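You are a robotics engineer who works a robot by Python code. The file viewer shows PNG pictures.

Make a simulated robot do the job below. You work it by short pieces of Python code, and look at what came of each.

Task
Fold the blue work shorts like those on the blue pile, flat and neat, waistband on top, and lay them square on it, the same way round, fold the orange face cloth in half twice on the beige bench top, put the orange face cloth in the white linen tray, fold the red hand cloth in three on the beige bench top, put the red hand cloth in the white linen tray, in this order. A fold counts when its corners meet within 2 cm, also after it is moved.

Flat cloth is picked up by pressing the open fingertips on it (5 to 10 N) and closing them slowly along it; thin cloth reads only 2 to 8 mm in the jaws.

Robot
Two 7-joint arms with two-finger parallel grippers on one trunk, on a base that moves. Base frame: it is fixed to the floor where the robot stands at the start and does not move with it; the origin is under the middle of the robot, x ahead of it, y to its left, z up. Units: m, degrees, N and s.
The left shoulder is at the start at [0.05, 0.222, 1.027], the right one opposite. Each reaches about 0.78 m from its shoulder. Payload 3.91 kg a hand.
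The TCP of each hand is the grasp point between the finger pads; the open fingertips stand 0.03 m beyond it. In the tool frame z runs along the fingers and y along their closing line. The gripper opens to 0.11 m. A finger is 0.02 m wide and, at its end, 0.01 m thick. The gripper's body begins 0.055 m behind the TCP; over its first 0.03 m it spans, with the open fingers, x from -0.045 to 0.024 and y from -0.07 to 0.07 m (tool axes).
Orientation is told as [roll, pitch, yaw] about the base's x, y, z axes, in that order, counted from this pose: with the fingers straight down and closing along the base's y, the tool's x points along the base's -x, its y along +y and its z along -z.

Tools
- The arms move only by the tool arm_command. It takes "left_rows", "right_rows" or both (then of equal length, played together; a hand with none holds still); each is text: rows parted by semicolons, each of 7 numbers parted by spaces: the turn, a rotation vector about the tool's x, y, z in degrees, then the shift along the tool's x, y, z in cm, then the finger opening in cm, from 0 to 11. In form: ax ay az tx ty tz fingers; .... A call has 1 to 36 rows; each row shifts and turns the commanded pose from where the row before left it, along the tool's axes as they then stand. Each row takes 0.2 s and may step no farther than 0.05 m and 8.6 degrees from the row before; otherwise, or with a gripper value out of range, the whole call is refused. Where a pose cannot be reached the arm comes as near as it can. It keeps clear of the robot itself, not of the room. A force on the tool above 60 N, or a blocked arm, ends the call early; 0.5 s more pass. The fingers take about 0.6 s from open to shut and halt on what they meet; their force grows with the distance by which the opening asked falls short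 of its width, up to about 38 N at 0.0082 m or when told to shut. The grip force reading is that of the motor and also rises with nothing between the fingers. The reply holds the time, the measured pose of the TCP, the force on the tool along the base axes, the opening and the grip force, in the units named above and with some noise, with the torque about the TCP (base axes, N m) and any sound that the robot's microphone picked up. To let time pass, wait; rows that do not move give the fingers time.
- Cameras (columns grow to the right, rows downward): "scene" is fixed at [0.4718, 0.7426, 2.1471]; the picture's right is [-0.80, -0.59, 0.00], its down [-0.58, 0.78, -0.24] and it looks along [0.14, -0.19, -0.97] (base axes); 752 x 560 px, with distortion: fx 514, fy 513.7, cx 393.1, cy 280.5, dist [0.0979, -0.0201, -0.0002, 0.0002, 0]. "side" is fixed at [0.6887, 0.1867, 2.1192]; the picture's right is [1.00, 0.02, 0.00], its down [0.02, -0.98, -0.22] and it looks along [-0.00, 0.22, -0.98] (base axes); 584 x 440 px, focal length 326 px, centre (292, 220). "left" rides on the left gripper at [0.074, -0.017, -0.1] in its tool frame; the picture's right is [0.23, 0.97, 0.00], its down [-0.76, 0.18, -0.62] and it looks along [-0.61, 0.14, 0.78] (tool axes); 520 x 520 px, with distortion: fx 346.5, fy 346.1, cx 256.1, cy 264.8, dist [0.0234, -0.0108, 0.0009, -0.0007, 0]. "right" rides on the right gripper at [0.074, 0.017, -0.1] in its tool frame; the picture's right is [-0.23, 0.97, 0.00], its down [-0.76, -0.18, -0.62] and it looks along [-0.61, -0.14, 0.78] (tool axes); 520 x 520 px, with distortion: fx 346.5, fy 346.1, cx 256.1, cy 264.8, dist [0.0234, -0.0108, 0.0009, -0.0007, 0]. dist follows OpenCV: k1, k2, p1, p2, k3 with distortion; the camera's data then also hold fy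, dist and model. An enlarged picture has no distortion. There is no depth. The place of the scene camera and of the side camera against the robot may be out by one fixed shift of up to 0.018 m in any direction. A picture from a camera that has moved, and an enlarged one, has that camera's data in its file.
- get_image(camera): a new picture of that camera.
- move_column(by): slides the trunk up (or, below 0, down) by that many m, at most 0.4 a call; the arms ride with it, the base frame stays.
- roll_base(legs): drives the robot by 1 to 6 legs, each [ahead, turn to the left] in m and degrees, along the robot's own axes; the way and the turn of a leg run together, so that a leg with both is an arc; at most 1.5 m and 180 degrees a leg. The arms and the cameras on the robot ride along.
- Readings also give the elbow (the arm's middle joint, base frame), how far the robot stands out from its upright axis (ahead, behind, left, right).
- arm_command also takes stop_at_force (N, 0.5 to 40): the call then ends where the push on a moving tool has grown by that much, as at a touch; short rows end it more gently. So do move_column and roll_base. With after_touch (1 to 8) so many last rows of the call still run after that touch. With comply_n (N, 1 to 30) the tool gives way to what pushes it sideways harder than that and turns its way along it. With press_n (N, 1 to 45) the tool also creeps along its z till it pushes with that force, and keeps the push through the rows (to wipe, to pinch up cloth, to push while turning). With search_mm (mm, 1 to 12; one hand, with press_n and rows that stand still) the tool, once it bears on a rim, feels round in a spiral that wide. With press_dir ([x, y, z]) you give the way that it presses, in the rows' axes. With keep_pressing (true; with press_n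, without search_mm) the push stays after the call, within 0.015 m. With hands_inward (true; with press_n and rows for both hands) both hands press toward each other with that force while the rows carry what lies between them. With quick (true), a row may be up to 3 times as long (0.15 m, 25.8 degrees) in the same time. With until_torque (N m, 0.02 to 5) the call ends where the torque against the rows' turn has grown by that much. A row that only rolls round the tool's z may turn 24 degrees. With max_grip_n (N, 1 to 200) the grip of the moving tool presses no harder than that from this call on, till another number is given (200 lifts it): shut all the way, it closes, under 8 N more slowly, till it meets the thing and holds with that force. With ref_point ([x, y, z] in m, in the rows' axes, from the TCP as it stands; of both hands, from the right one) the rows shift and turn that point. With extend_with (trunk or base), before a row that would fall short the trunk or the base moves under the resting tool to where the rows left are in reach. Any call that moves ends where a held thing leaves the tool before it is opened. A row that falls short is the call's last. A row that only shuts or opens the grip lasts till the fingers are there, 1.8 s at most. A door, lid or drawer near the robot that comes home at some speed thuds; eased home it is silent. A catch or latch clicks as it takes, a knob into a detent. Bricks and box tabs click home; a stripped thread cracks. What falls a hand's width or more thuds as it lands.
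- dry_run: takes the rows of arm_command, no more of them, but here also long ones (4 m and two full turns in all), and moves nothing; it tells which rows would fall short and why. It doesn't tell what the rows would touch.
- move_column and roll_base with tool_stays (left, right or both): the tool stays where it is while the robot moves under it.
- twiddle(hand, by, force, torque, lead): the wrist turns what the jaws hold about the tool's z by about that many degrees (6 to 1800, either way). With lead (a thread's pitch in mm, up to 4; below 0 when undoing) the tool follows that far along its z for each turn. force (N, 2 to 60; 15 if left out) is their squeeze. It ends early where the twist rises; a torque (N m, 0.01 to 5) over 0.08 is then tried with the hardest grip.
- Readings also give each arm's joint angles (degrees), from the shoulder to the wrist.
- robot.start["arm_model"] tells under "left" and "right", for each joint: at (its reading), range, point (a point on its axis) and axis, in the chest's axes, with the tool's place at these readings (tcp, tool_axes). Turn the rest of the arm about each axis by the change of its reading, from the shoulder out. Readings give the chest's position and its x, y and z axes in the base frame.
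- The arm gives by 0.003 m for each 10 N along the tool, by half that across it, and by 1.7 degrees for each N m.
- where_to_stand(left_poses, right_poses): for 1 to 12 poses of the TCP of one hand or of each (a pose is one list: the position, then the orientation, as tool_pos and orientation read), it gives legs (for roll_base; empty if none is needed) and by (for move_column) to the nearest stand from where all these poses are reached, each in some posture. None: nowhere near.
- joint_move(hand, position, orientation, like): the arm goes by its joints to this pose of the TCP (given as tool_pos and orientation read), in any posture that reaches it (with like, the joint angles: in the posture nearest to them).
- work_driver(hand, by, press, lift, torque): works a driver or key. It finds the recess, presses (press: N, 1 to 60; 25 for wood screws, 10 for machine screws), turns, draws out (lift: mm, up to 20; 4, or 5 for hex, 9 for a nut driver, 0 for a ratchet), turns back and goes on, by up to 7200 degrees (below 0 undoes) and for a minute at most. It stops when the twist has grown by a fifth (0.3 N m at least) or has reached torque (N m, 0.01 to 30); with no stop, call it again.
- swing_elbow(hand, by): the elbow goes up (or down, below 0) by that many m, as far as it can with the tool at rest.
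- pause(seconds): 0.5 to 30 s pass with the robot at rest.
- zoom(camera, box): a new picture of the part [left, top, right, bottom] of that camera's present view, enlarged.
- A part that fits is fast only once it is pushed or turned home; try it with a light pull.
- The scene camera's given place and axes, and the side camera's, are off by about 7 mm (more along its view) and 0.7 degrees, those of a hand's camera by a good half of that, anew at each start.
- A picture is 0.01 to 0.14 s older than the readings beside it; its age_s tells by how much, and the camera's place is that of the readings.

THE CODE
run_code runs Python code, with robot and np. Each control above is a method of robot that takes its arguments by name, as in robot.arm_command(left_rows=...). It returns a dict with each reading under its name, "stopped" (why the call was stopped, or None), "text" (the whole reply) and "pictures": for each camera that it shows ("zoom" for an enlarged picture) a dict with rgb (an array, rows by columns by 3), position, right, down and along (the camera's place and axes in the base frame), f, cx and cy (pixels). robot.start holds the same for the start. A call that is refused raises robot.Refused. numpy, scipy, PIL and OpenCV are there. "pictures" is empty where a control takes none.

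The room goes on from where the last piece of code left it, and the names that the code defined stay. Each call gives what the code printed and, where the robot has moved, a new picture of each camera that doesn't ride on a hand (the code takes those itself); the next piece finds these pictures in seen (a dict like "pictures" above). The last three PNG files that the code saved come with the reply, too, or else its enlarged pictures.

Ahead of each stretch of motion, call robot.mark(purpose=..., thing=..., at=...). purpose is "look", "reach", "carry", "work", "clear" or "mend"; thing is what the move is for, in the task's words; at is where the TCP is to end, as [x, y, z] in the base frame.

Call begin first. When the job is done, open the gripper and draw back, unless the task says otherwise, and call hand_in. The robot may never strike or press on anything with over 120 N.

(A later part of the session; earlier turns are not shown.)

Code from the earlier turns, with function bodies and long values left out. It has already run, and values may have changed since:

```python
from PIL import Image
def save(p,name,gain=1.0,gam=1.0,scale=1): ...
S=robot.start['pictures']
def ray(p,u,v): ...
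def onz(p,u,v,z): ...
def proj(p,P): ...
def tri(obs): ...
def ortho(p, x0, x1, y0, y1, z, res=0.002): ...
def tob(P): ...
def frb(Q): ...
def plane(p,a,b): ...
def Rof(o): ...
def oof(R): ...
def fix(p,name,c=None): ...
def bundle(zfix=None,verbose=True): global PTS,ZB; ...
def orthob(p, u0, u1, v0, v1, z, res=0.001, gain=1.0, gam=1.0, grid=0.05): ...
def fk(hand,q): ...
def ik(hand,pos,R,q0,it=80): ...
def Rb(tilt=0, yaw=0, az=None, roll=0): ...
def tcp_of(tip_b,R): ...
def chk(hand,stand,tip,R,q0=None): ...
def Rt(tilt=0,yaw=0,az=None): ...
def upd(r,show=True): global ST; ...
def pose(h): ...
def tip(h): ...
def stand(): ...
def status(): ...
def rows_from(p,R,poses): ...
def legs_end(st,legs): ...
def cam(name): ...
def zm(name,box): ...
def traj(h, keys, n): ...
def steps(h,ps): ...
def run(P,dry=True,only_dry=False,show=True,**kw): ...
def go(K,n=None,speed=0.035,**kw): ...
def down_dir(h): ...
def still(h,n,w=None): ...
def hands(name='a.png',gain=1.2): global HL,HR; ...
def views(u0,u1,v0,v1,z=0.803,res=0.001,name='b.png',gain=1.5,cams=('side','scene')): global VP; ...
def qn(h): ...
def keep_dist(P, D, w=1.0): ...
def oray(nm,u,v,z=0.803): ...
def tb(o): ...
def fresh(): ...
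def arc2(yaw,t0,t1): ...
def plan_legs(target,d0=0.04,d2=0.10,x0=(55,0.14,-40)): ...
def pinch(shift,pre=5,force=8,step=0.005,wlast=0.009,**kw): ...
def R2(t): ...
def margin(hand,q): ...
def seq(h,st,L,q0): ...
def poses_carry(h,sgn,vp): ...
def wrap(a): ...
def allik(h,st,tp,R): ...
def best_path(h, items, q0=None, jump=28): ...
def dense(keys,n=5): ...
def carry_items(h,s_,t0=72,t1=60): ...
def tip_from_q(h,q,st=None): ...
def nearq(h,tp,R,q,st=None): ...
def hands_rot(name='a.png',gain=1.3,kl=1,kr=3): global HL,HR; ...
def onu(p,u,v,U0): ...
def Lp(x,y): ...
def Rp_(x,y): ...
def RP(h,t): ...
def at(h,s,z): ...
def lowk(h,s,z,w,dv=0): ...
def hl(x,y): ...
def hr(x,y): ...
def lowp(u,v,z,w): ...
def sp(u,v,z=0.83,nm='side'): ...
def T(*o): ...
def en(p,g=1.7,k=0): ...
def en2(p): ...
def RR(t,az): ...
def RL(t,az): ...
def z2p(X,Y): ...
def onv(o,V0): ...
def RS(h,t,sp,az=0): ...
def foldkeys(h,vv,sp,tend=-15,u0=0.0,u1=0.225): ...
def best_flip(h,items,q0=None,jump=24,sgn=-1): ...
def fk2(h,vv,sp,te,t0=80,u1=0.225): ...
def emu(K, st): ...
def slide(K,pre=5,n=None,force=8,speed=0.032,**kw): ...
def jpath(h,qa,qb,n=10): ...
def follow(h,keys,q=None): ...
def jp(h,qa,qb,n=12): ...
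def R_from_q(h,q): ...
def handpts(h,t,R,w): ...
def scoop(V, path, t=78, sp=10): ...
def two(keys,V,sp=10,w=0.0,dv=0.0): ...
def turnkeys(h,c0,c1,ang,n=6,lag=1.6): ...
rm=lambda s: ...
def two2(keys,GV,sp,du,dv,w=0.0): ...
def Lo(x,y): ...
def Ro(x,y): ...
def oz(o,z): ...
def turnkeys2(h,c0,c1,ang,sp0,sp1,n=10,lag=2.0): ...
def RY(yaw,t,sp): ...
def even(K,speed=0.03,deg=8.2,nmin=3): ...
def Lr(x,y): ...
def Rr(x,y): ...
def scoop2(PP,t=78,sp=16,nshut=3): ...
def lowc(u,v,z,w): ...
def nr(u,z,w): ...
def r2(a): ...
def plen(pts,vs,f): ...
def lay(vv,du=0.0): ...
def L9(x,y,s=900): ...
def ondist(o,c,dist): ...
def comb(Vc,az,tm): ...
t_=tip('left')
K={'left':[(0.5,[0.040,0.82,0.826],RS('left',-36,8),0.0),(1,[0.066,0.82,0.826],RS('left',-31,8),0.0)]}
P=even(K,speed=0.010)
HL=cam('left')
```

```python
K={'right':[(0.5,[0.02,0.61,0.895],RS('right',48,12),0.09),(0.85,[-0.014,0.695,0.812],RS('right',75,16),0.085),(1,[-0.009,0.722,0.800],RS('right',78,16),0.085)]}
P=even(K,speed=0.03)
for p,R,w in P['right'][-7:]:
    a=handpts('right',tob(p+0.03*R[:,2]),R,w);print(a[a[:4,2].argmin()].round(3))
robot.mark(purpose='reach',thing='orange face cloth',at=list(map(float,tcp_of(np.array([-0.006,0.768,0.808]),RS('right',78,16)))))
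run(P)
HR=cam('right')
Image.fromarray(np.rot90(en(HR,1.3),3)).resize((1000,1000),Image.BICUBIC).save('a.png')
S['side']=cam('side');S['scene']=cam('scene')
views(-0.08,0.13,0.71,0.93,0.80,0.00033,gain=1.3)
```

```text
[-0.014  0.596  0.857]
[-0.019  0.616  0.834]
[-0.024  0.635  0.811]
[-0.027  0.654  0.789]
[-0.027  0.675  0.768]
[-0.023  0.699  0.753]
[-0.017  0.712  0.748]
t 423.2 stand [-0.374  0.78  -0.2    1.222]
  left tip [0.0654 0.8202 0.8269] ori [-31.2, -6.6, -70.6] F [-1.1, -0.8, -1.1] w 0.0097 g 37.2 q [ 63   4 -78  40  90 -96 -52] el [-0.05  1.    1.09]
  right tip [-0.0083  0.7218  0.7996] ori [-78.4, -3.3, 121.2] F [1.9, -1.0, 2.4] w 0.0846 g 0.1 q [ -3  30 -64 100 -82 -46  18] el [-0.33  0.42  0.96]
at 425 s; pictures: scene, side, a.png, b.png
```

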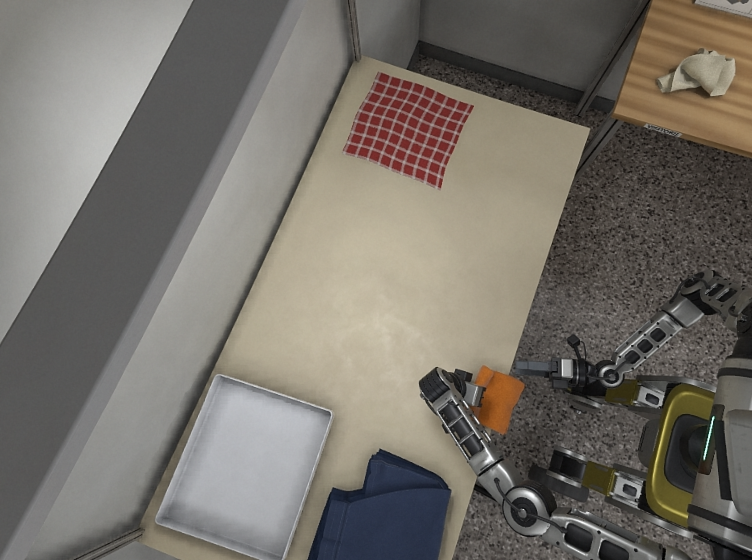

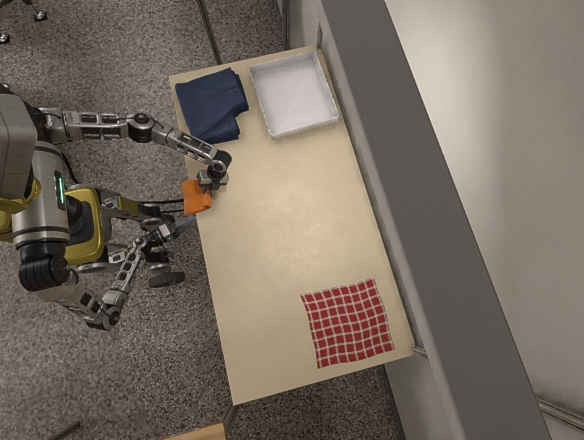

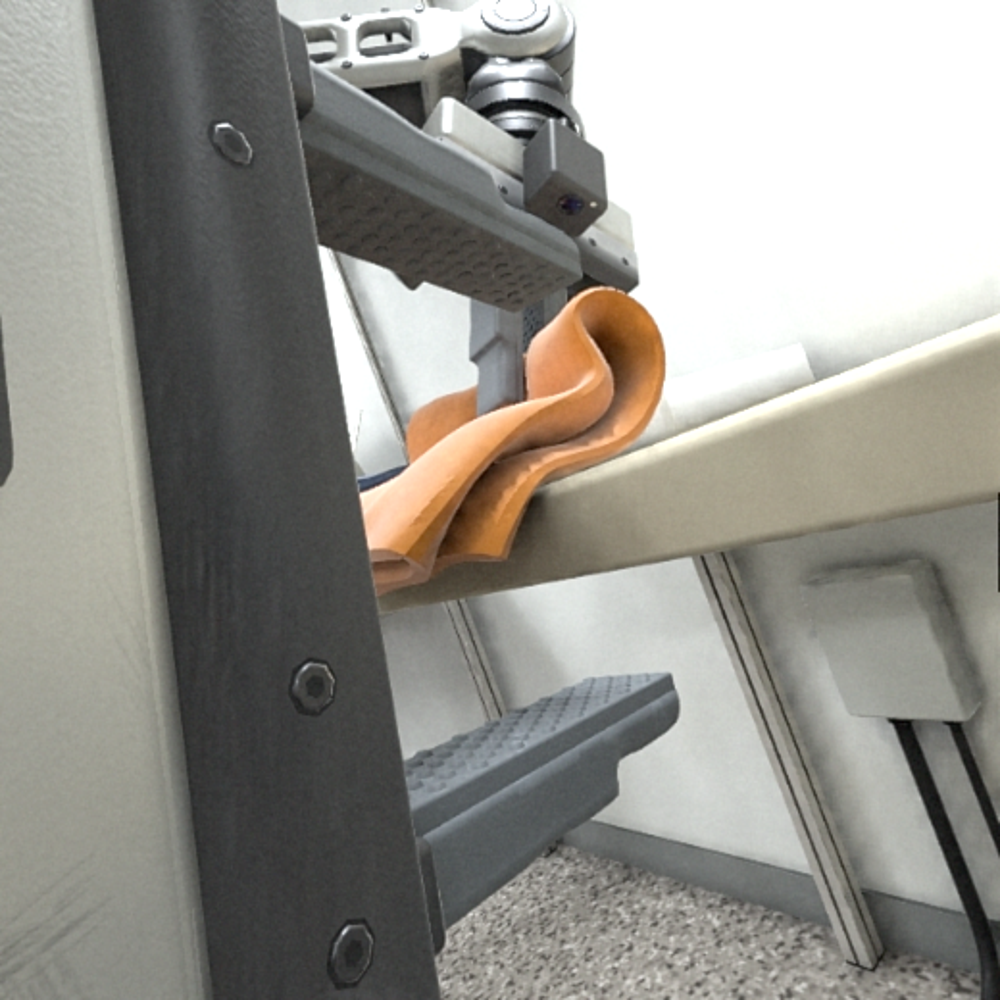

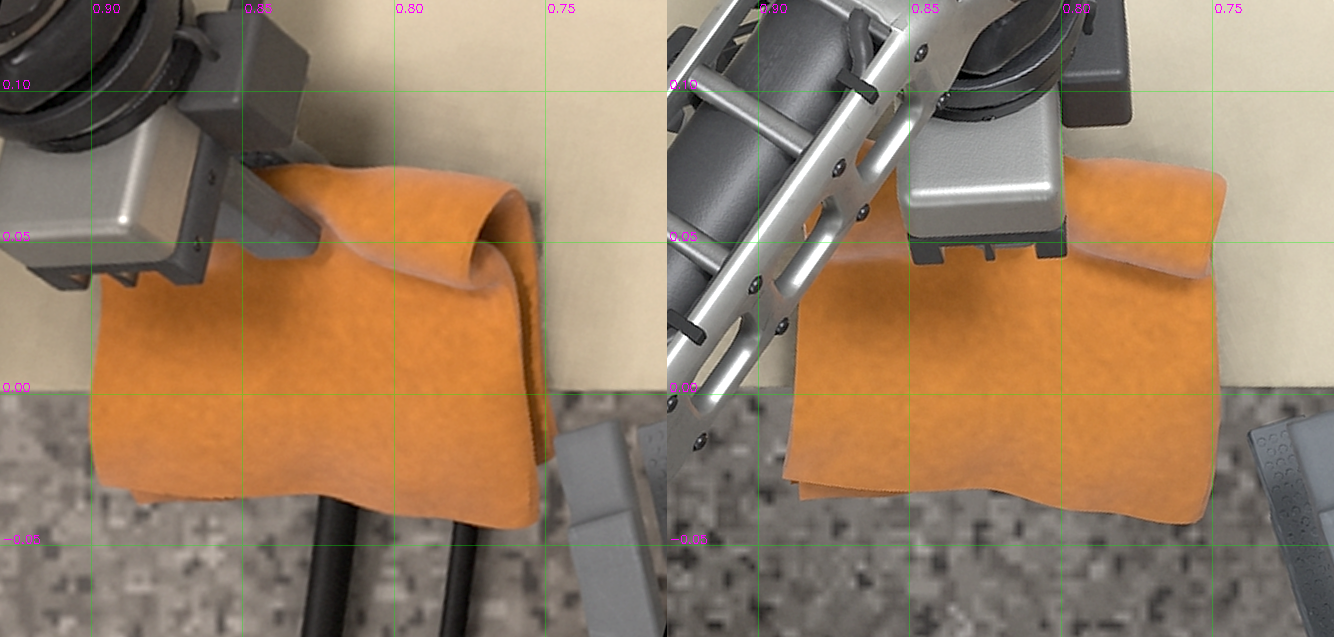

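```python
def R9(x,y,s=1000):
    k=520/s;return (fix(HR,'right'),y*k,519.5-x*k)
print(T(R9(505,558),sp(-0.021,0.747,0.80,'side')),T(R9(428,576),sp(-0.042,0.753,0.80,'side')))
Q,l=plen([(505,558),(520,515),(540,478),(575,466),(625,447),(655,400),(663,350),(640,305),(605,290),(582,318),(600,355),(612,385),(595,420),(550,445),(500,455),(470,485),(445,530),(428,576)],[0.750,0.751,0.752,0.752,0.752,0.752,0.752,0.752,0.752,0.752,0.752,0.752,0.752,0.751,0.750,0.749,0.749,0.750],R9)
print(np.c_[Q,l].round(4))
```

```text
(array([-0.0213,  0.7484,  0.7888]), [0.003, 0.003]) (array([-0.0408,  0.7534,  0.792 ]), [0.0037, 0.0037])
[[-0.0166  0.75    0.7874  0.    ]
 [-0.0066  0.751   0.7959  0.0132]
 [ 0.0051  0.752   0.8031  0.0269]
 [ 0.019   0.752   0.8029  0.0408]
 [ 0.0416  0.752   0.8032  0.0634]
 [ 0.0629  0.752   0.8141  0.0874]
 [ 0.0761  0.752   0.8293  0.1075]
 [ 0.0729  0.752   0.8457  0.1242]
 [ 0.0586  0.752   0.8524  0.14  ]
 [ 0.0437  0.752   0.8447  0.1568]
 [ 0.0455  0.752   0.8323  0.1693]
 [ 0.0459  0.752   0.8224  0.1792]
 [ 0.0333  0.752   0.8137  0.1945]
 [ 0.0119  0.751   0.8107  0.2162]
 [-0.0067  0.75    0.8122  0.2348]
 [-0.0196  0.749   0.8073  0.2487]
 [-0.0309  0.749   0.7992  0.2626]
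 [-0.0388  0.75    0.7908  0.2742]]
at 425 s; pictures: none, as the robot has not moved
```

```python
K={'left':[(1,[0.058,0.8202,0.826],RS('left',-33,8),0.0)],'right':[(1,[-0.006,0.769,0.800],RS('right',78,16),0.08)]}
go(K,n=4)
HR=cam('right')
Image.fromarray(np.rot90(en(HR,1.3),3)).resize((1000,1000),Image.BICUBIC).save('a.png')
S['side']=cam('side');S['scene']=cam('scene')
views(-0.08,0.13,0.71,0.93,0.80,0.00033,gain=1.3)
```

```text
t 426.5 stand [-0.374  0.779 -0.2    1.222]
  left tip [0.0584 0.8198 0.8259] ori [-33.3, -6.7, -70.2] F [1.2, -0.5, -0.3] w 0.0097 g 37.0 q [ 63   4 -78  40  91 -98 -53] el [-0.06  1.    1.09]
  right tip [-0.0057  0.7685  0.8001] ori [-78.5, -3.1, 121.1] F [1.3, 0.7, 1.2] w 0.0817 g 0.1 q [  6  25 -76  96 -75 -56  16] el [-0.29  0.45  0.94]
at 427 s; pictures: scene, side, a.png, b.png
```

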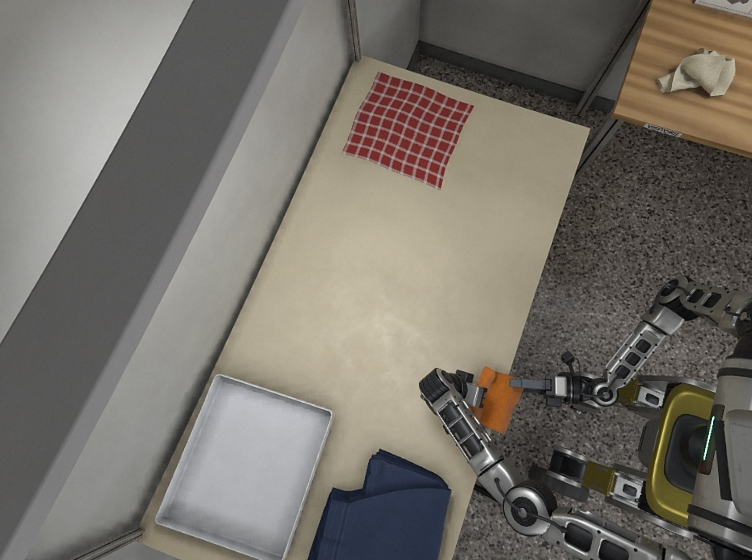

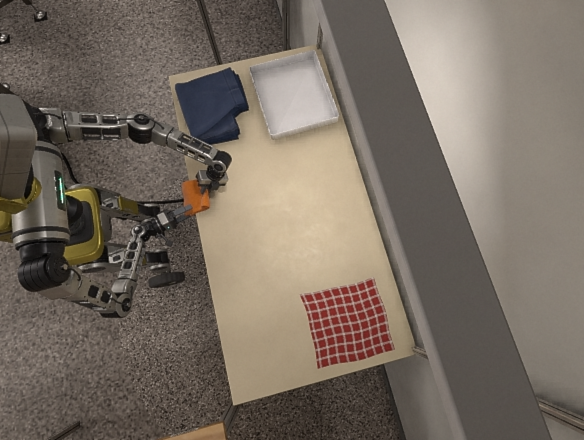

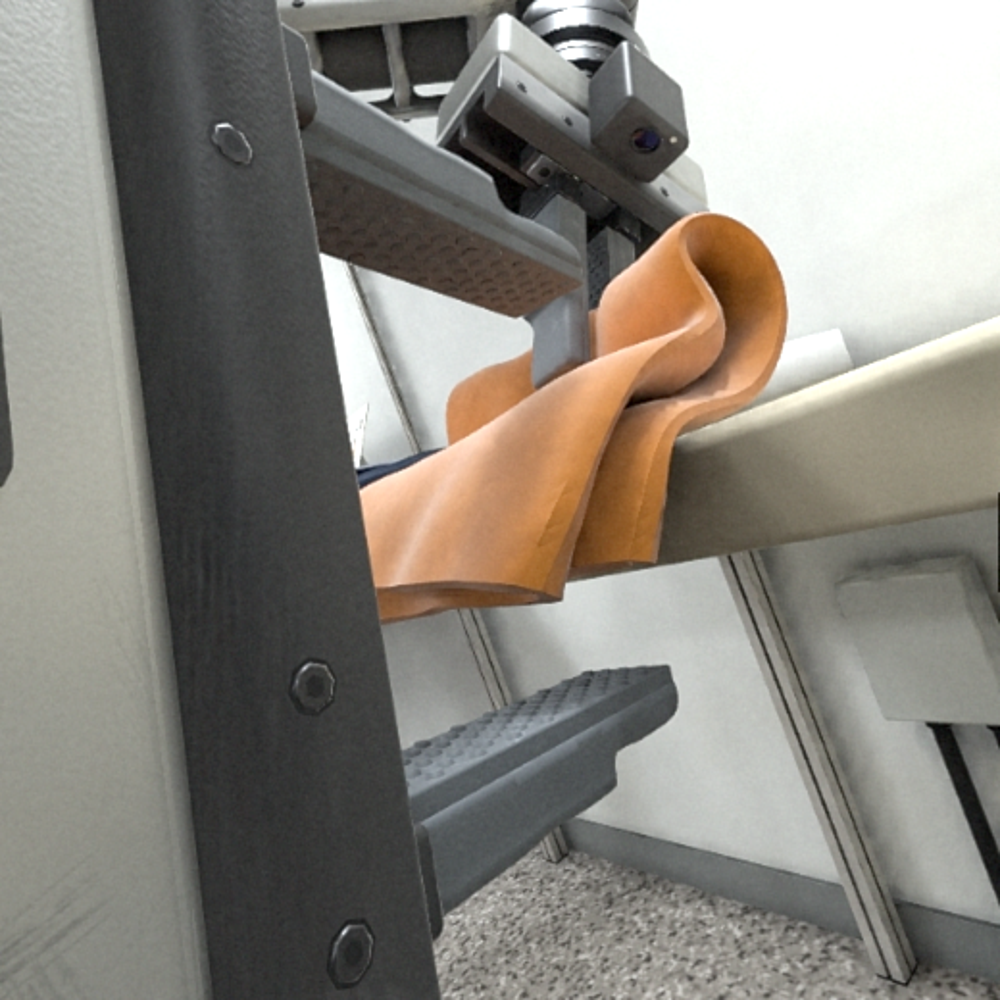

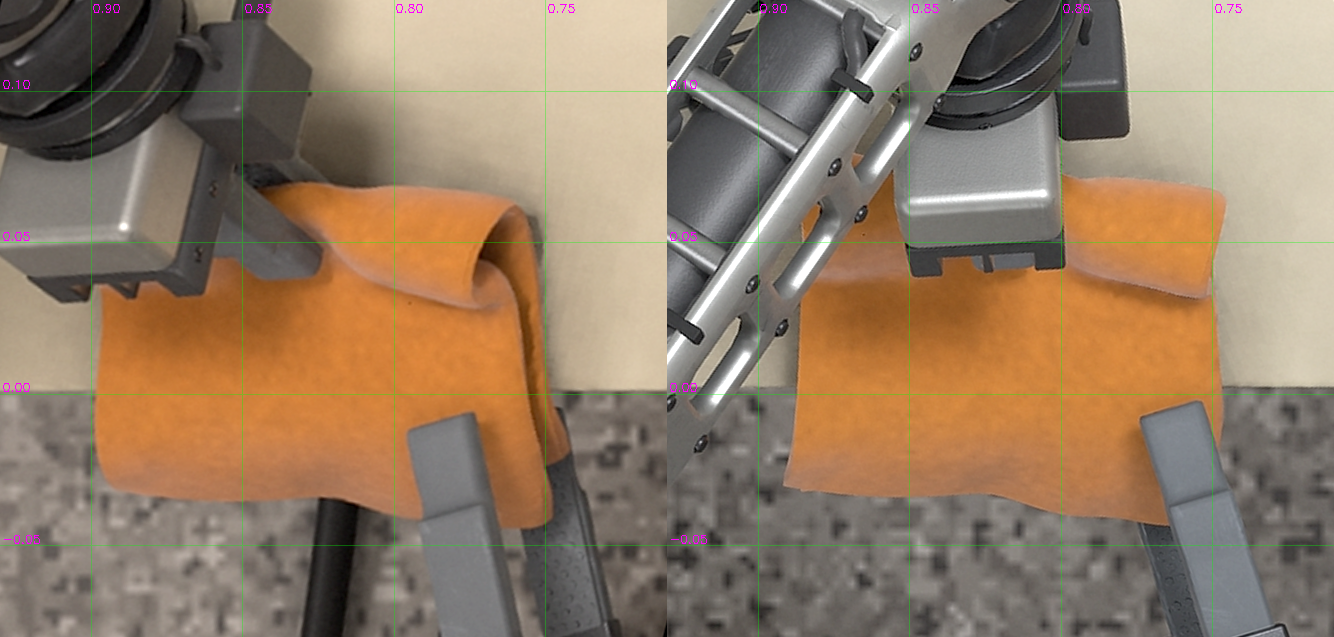

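```python
Rr_=RS('right',82,16);yu=np.array([np.cos(np.radians(82)),0,np.sin(np.radians(82))])
path=[(-0.007,0.766,0.074),(-0.003,0.773,0.066),(-0.004,0.780,0.058),(-0.006,0.787,0.050),(-0.008,0.793,0.042),(-0.009,0.799,0.034)]
run({'right':[(tcp_of(np.array([u,0.769,z])+yu*w/2,Rr_),Rr_,w) for u,z,w in path]})
HR=cam('right')
Image.fromarray(np.rot90(en(HR,1.3),3)).resize((1000,1000),Image.BICUBIC).save('a.png')
```

```text
t 428.2 stand [-0.374  0.78  -0.2    1.222]
  left tip [0.0584 0.8199 0.8257] ori [-33.3, -6.8, -70.1] F [1.1, -0.4, -0.3] w 0.0097 g 36.6 q [ 63   4 -78  40  91 -97 -53] el [-0.06  1.    1.09]
  right tip [-0.0069  0.769   0.8159] ori [-82.4, -2.3, 121.0] F [0.1, -1.1, 1.2] w 0.0338 g 0.0 q [  7  25 -79  96 -79 -59  17] el [-0.29  0.45  0.95]
at 428 s; pictures: scene, side, a.png
```

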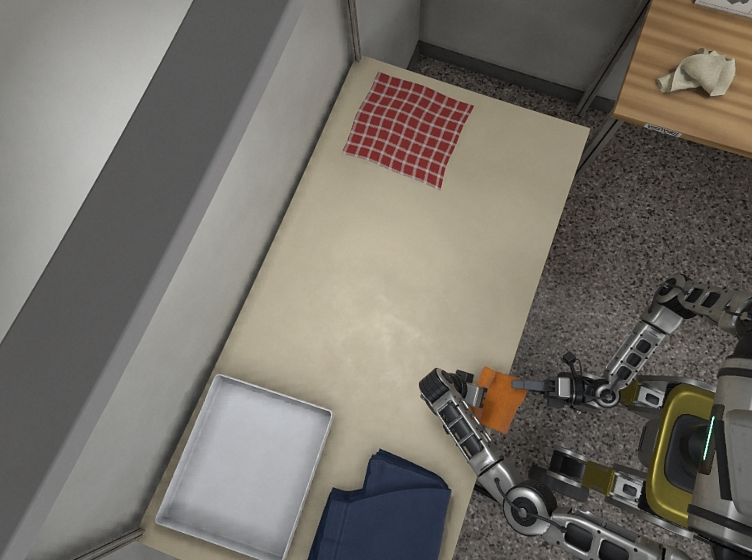

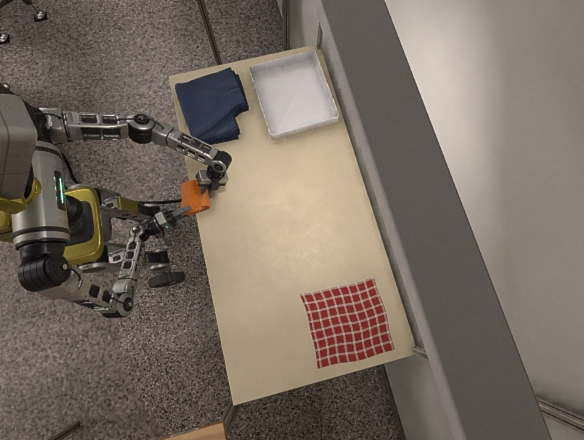

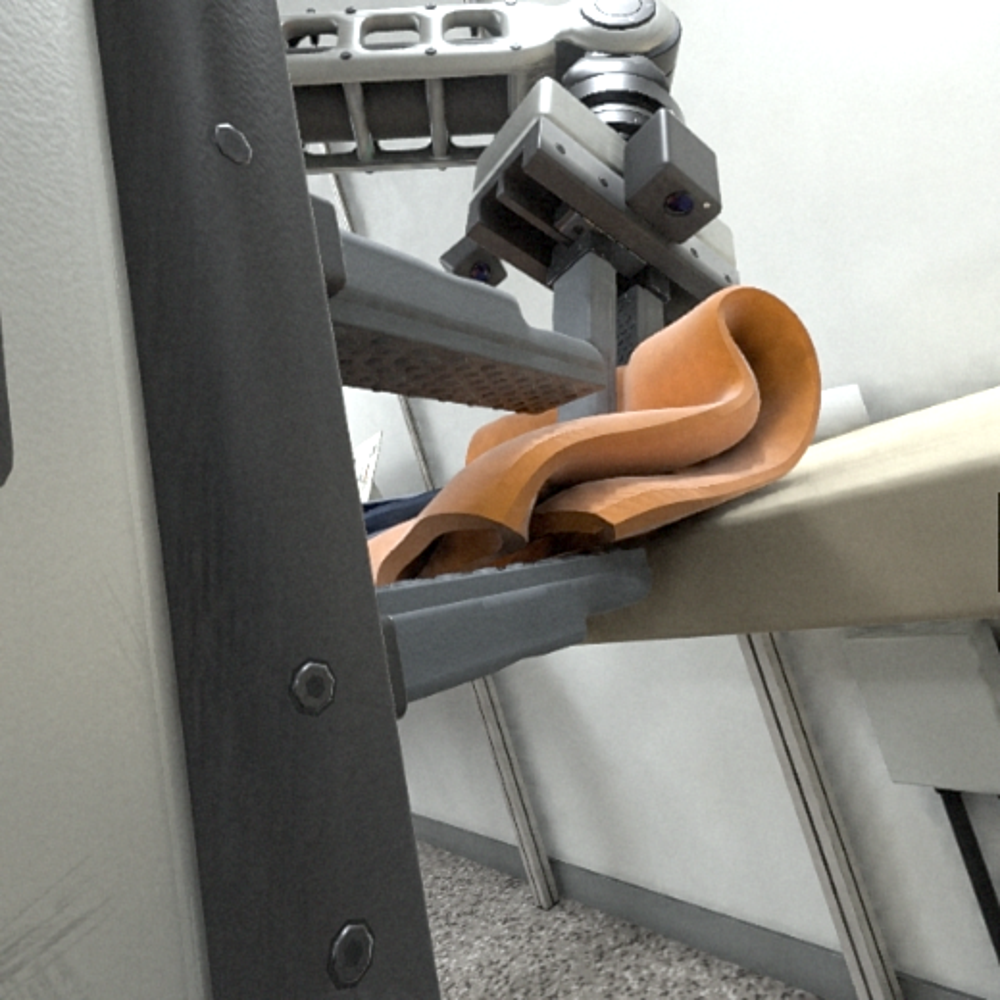

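```python
pz=zm('right',[225,160,345,340])
Image.fromarray(np.rot90((np.clip(pz['rgb']/255*1.5,0,1)**0.6*255).astype(np.uint8),3)).resize((1260,840),Image.BICUBIC).save('a.png')
Q,l=plen([(612,535),(700,505),(527,535),(540,475),(600,440)],[0.749,0.751,0.750,0.750,0.751],R9);print(Q)
S['side']=cam('side');S['scene']=cam('scene')
views(-0.08,0.13,0.71,0.93,0.81,0.00033,gain=1.3)
```

```text
[[-0.0259  0.749   0.8035]
 [ 0.0038  0.751   0.803 ]
 [-0.0439  0.75    0.8082]
 [-0.0372  0.75    0.8173]
 [-0.0191  0.751   0.821 ]]
at 428 s; pictures: a.png, b.png
```

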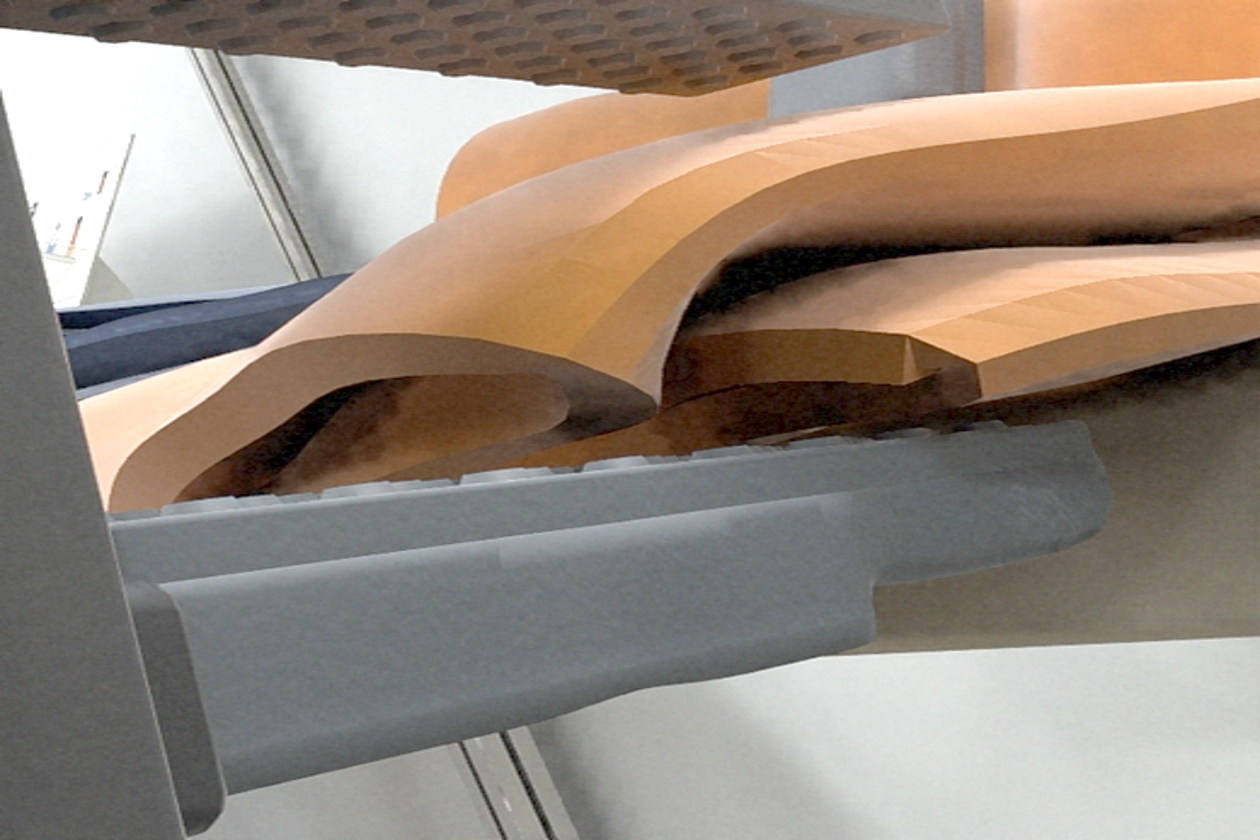

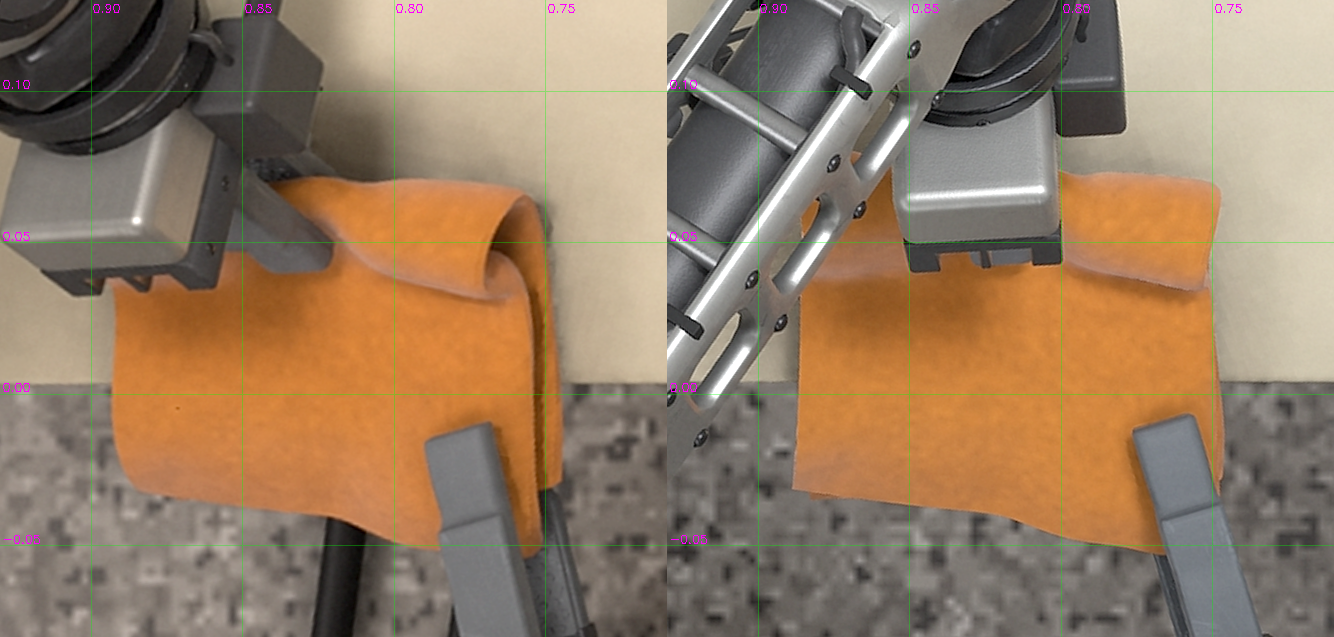

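```python
Rr_=RS('right',80,16);yu=np.array([np.cos(np.radians(80)),0,np.sin(np.radians(80))])
PR=[(tcp_of(np.array([u,0.769,z])+yu*w/2,Rr_),Rr_,w) for u,z,w in [(-0.008,0.800,0.026),(-0.007,0.801,0.019),(-0.007,0.801,0.014)]];PR+=[(PR[-1][0],Rr_,0.0)]*3
run({'right':PR})
# left: ease open, far finger moves away so that the fold can fall forward
run({'left':still('left',1,0.026)})
K={'left':[(0.35,[0.082,0.82,0.836],RS('left',-20,8),0.066),(0.62,[0.102,0.825,0.858],RS('left',-6,10),0.08),(1,[0.085,0.87,0.895],RS('left',14,14),0.085)]}
P=even(K,speed=0.014)
for p,R,w in P['left']:
    a=handpts('left',tob(p+0.03*R[:,2]),R,w);print(a[:4].round(3).tolist())
run(P,only_dry=True)
hands_rot()
```

```text
t 430.4 stand [-0.375  0.779 -0.2    1.222]
  left tip [0.0582 0.82   0.8257] ori [-33.2, -6.8, -70.1] F [1.2, -0.5, -0.3] w 0.0097 g 36.3 q [ 63   4 -78  40  91 -97 -53] el [-0.06  1.    1.09]
  right tip [-0.0055  0.769   0.8083] ori [-80.5, -2.8, 121.0] F [1.5, 1.5, 3.8] w 0.0094 g 36.1 q [  7  25 -78  96 -77 -58  17] el [-0.29  0.45  0.95]
t 431.0 stand [-0.375  0.779 -0.2    1.222]
  left tip [0.0581 0.8199 0.8257] ori [-33.3, -6.8, -70.1] F [1.1, -0.5, -0.5] w 0.0258 g 0.0 q [ 63   4 -78  40  91 -97 -53] el [-0.06  1.    1.09]
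  right tip [-0.0055  0.769   0.8083] ori [-80.5, -2.8, 121.0] F [1.5, 1.4, 3.7] w 0.0094 g 36.6 q [  7  25 -78  96 -77 -58  17] el [-0.29  0.45  0.95]
[[0.04, 0.81, 0.842], [0.09, 0.81, 0.814], [0.039, 0.83, 0.84], [0.089, 0.83, 0.812]]
[[0.042, 0.81, 0.849], [0.113, 0.81, 0.819], [0.04, 0.83, 0.846], [0.112, 0.83, 0.816]]
[[0.045, 0.811, 0.854], [0.131, 0.81, 0.829], [0.044, 0.83, 0.851], [0.13, 0.83, 0.826]]
[[0.051, 0.812, 0.859], [0.144, 0.812, 0.841], [0.051, 0.832, 0.856], [0.144, 0.832, 0.838]]
[[0.052, 0.816, 0.866], [0.152, 0.816, 0.858], [0.052, 0.836, 0.862], [0.152, 0.836, 0.854]]
[[0.05, 0.825, 0.871], [0.151, 0.824, 0.873], [0.05, 0.844, 0.867], [0.152, 0.844, 0.869]]
[[0.046, 0.835, 0.876], [0.149, 0.834, 0.885], [0.047, 0.854, 0.871], [0.149, 0.854, 0.881]]
[[0.042, 0.845, 0.879], [0.144, 0.845, 0.896], [0.043, 0.865, 0.875], [0.145, 0.864, 0.892]]
[[0.036, 0.855, 0.883], [0.139, 0.855, 0.906], [0.038, 0.875, 0.878], [0.14, 0.875, 0.901]]
[[0.033, 0.86, 0.885], [0.135, 0.86, 0.91], [0.035, 0.88, 0.88], [0.137, 0.88, 0.905]]
DRY: every row is in reach {'left': array([0.014, 6.543])}
at 431 s; pictures: scene, side, a.png
```

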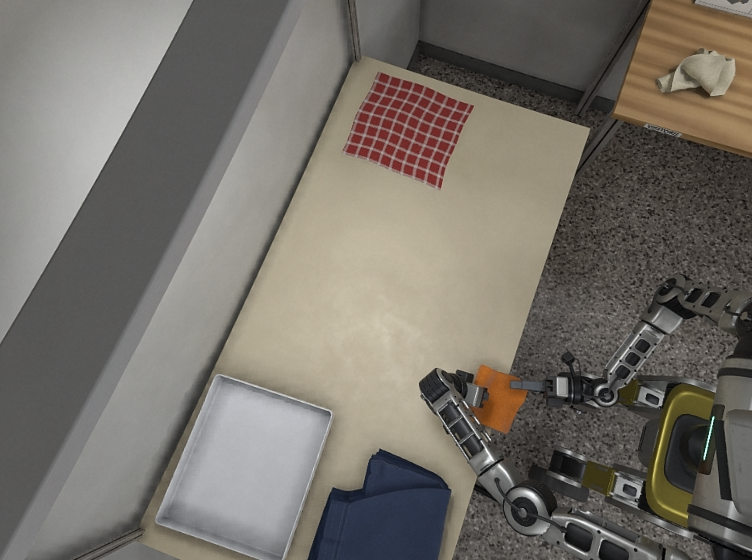

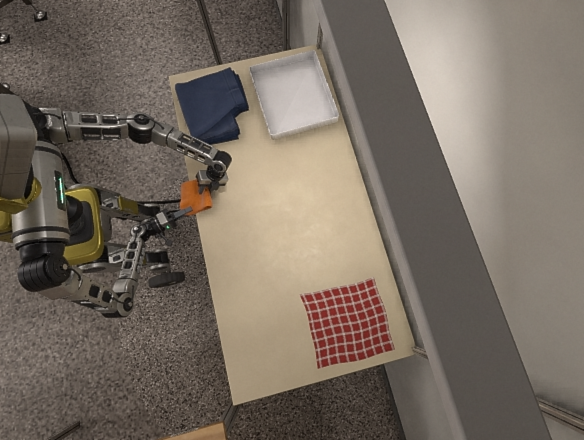

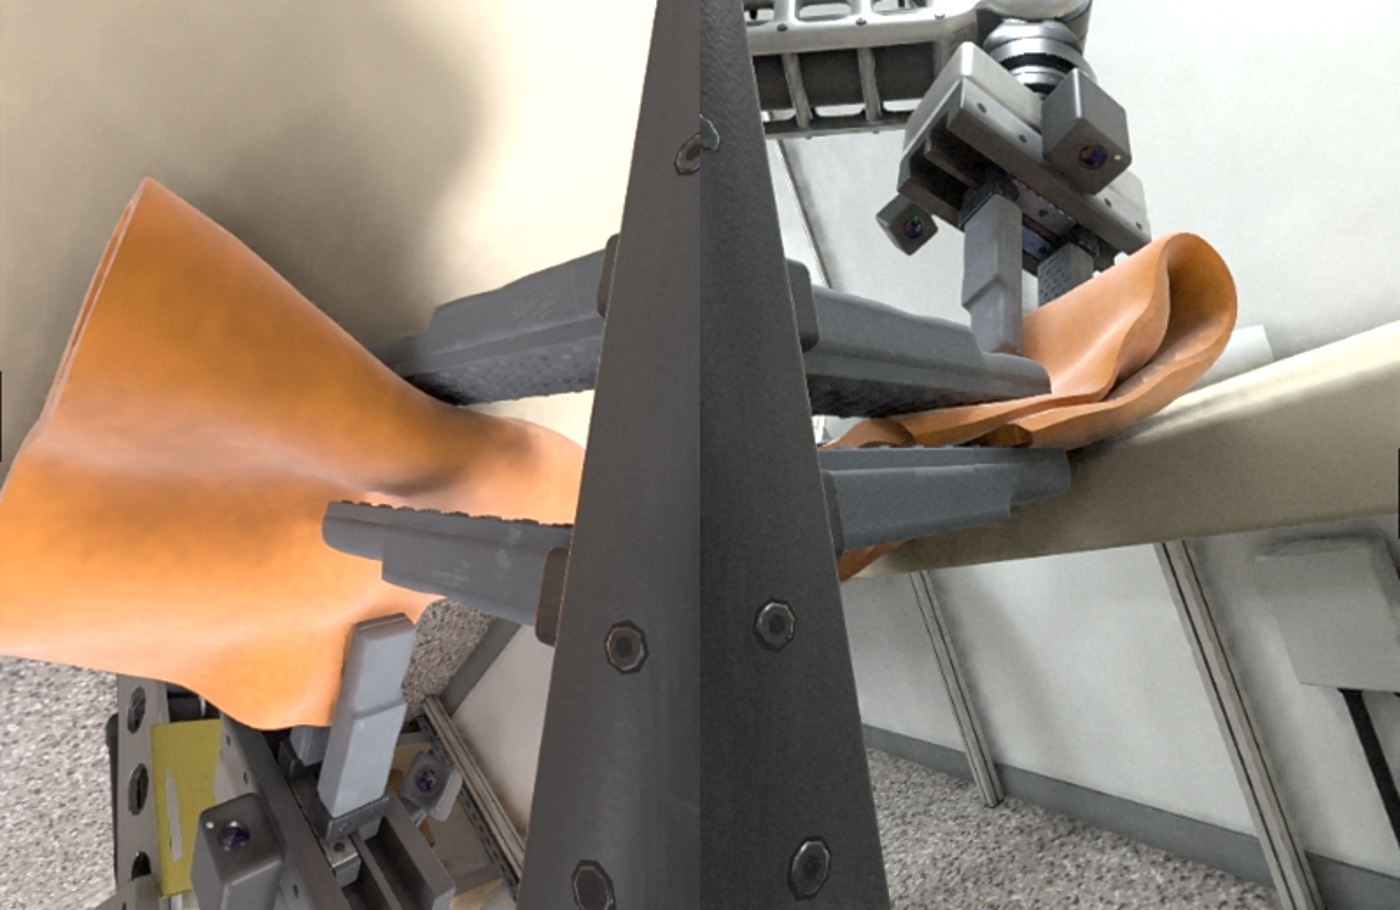

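```python
K={'left':[(0.16,[0.082,0.82,0.836],RS('left',-20,8),0.066),(0.30,[0.102,0.828,0.860],RS('left',-6,10),0.08),(0.48,[0.075,0.875,0.885],RS('left',22,14),0.085),(0.68,[0.018,0.918,0.858],RS('left',52,16),0.085),(0.88,[-0.012,0.922,0.808],RS('left',76,16),0.085),(1,[-0.009,0.916,0.799],RS('left',80,16),0.085)]}
P=even(K,speed=0.02)
for p,R,w in P['left'][-9:]:
    a=handpts('left',tob(p+0.03*R[:,2]),R,w);print(a[a[:4,2].argmin()].round(3),a[12:][a[12:,2].argmin()].round(3))
robot.mark(purpose='reach',thing='orange face cloth',at=list(map(float,tcp_of(np.array([-0.006,0.872,0.808]),RS('left',80,16)))))
run(P)
HL=cam('left')
Image.fromarray(np.rot90(en(HL,1.3),1)).resize((1000,1000),Image.BICUBIC).save('a.png')
S['side']=cam('side');S['scene']=cam('scene')
views(-0.08,0.13,0.71,0.93,0.80,0.00033,gain=1.3)
```

```text
[0.023 0.892 0.859] [-0.005  1.004  0.951]
[0.012 0.905 0.849] [-0.026  1.017  0.936]
[0.002 0.916 0.837] [-0.046  1.029  0.919]
[-0.008  0.925  0.823] [-0.065  1.039  0.898]
[-0.015  0.929  0.808] [-0.082  1.043  0.873]
[-0.021  0.93   0.789] [-0.095  1.045  0.846]
[-0.024  0.931  0.769] [-0.105  1.046  0.817]
[-0.021  0.931  0.754] [-0.107  1.046  0.79 ]
[-0.015  0.926  0.747] [-0.103  1.04   0.778]
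t 434.9 stand [-0.375  0.78  -0.2    1.222]
  left tip [-0.0097  0.9157  0.7984] ori [80.5, -3.1, -90.2] F [3.7, -0.5, -0.7] w 0.0844 g 0.1 q [ 17  46 -93 102 -77 -64  36] el [-0.26  1.2   1.01]
  right tip [-0.0057  0.7691  0.8083] ori [-80.5, -2.8, 121.1] F [0.8, 1.7, 3.8] w 0.0094 g 36.0 q [  7  25 -78  96 -77 -58  17] el [-0.29  0.45  0.95]
at 435 s; pictures: scene, side, a.png, b.png
```

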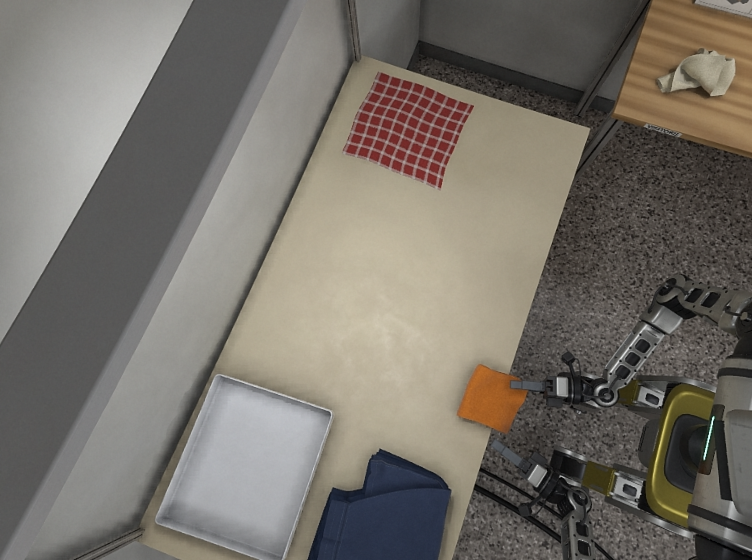

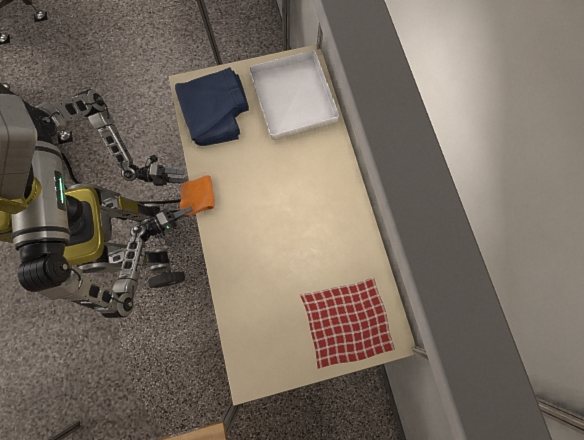

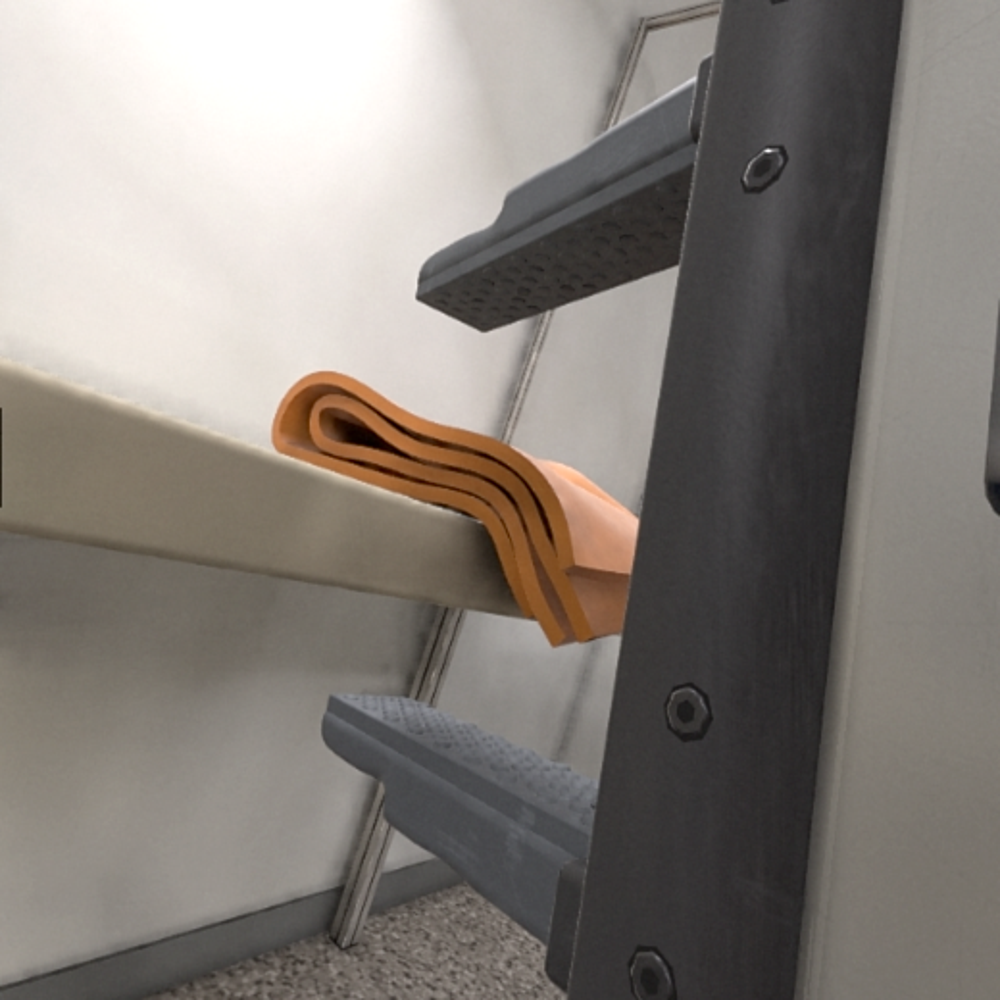

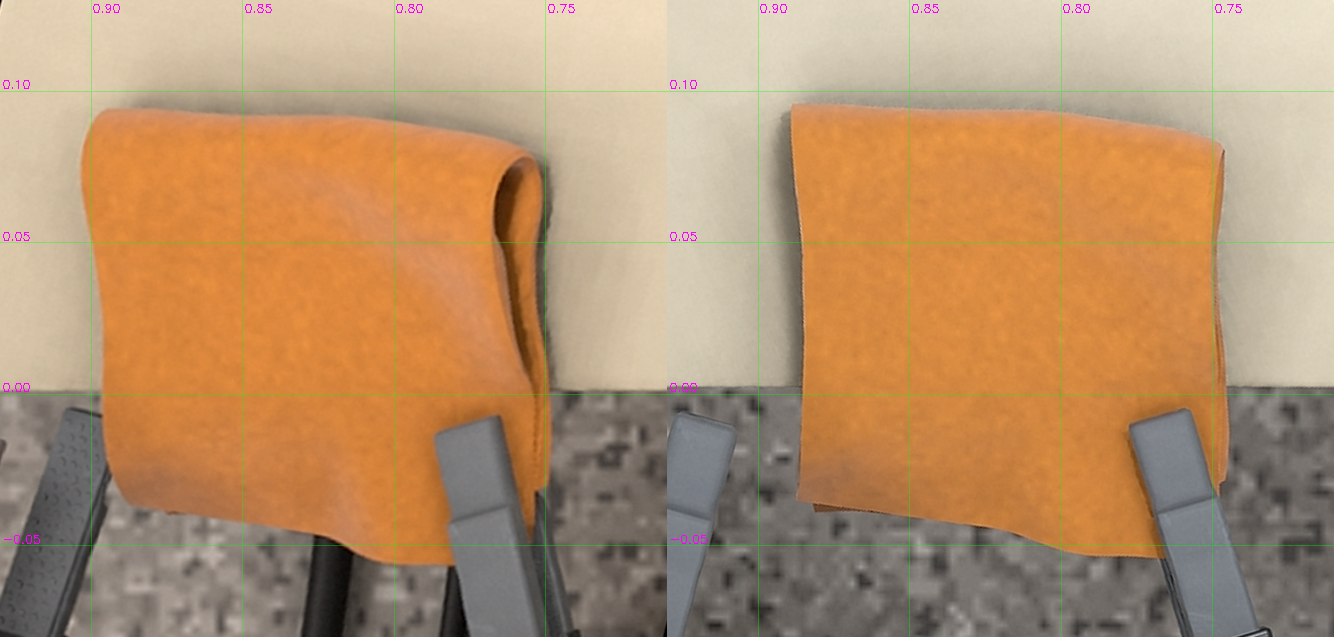

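```python
L1=lambda x,y:L9(x,y,1000)
print(T(L1(566,571),sp(-0.035,0.887,0.80,'scene')),T(L1(584,640),sp(-0.0385,0.8815,0.80,'scene')))
for nm,pts,vs in [('4th',[(400,488),(470,505),(492,522),(510,565),(527,615)],[0.884,0.881,0.880,0.879,0.878]),
 ('3rd',[(400,468),(470,485),(505,512),(525,570),(558,644)],[0.878,0.881,0.883,0.885,0.887]),
 ('2nd',[(400,442),(480,462),(520,495),(550,565),(585,640)],[0.878,0.880,0.881,0.882,0.883]),
 ('1st',[(400,418),(490,448),(535,480),(558,520),(566,571)],[0.885,0.885,0.885,0.886,0.887])]:
    Q,l=plen(pts,vs,L1);print(nm,np.c_[Q,l-Q[0,0]].round(4).tolist())
```

```text
(array([-0.0371,  0.8864,  0.7927]), [0.0007, 0.0007]) (array([-0.0437,  0.8803,  0.7786]), [0.0009, 0.0009])
4th [[0.0266, 0.884, 0.7996, -0.0266], [0.0012, 0.881, 0.8011, -0.001], [-0.0072, 0.88, 0.7985, 0.0079], [-0.0167, 0.879, 0.7893, 0.0211], [-0.026, 0.878, 0.7788, 0.0352]]
3rd [[0.0357, 0.878, 0.8057, -0.0357], [0.0036, 0.881, 0.8064, -0.0035], [-0.0126, 0.883, 0.802, 0.0135], [-0.0258, 0.885, 0.7897, 0.0316], [-0.0422, 0.887, 0.7765, 0.0528]]
2nd [[0.0396, 0.878, 0.8136, -0.0396], [0.0036, 0.88, 0.8135, -0.0035], [-0.014, 0.881, 0.8076, 0.015], [-0.0303, 0.882, 0.7928, 0.0371], [-0.0463, 0.883, 0.7793, 0.058]]
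1st [[0.0354, 0.885, 0.8199, -0.0354], [-0.0024, 0.885, 0.8173, 0.0025], [-0.02, 0.885, 0.812, 0.0209], [-0.031, 0.886, 0.8038, 0.0346], [-0.0382, 0.887, 0.7929, 0.0477]]
at 435 s; pictures: none, as the robot has not moved
```

```python
Rl_=RS('left',82,16);yu=np.array([np.cos(np.radians(82)),0,np.sin(np.radians(82))])
path=[(-0.014,0.905,0.757,0.085),(-0.012,0.885,0.757,0.085),(-0.010,0.868,0.758,0.083),(-0.007,0.862,0.765,0.076),(-0.003,0.862,0.773,0.068),(-0.004,0.862,0.780,0.060),(-0.006,0.862,0.787,0.052),(-0.008,0.862,0.793,0.044),(-0.009,0.862,0.799,0.036)]
run({'left':[(tcp_of(np.array([u,v,z])+yu*w/2,Rl_),Rl_,w) for u,v,z,w in path]})
HL=cam('left')
Image.fromarray(np.rot90(en(HL,1.3),1)).resize((1000,1000),Image.BICUBIC).save('a.png')
```

```text
t 437.1 stand [-0.375  0.779 -0.2    1.222]
  left tip [-0.0062  0.8621  0.8173] ori [82.2, -1.6, -90.5] F [4.6, -0.9, -3.3] w 0.0357 g 0.0 q [ 17  39 -91 103 -75 -66  26] el [-0.25  1.17  0.99]
  right tip [-0.0056  0.769   0.8083] ori [-80.5, -2.8, 121.1] F [0.8, 1.9, 3.8] w 0.0094 g 36.4 q [  7  25 -78  96 -77 -58  17] el [-0.29  0.45  0.95]
at 437 s; pictures: scene, side, a.png
```

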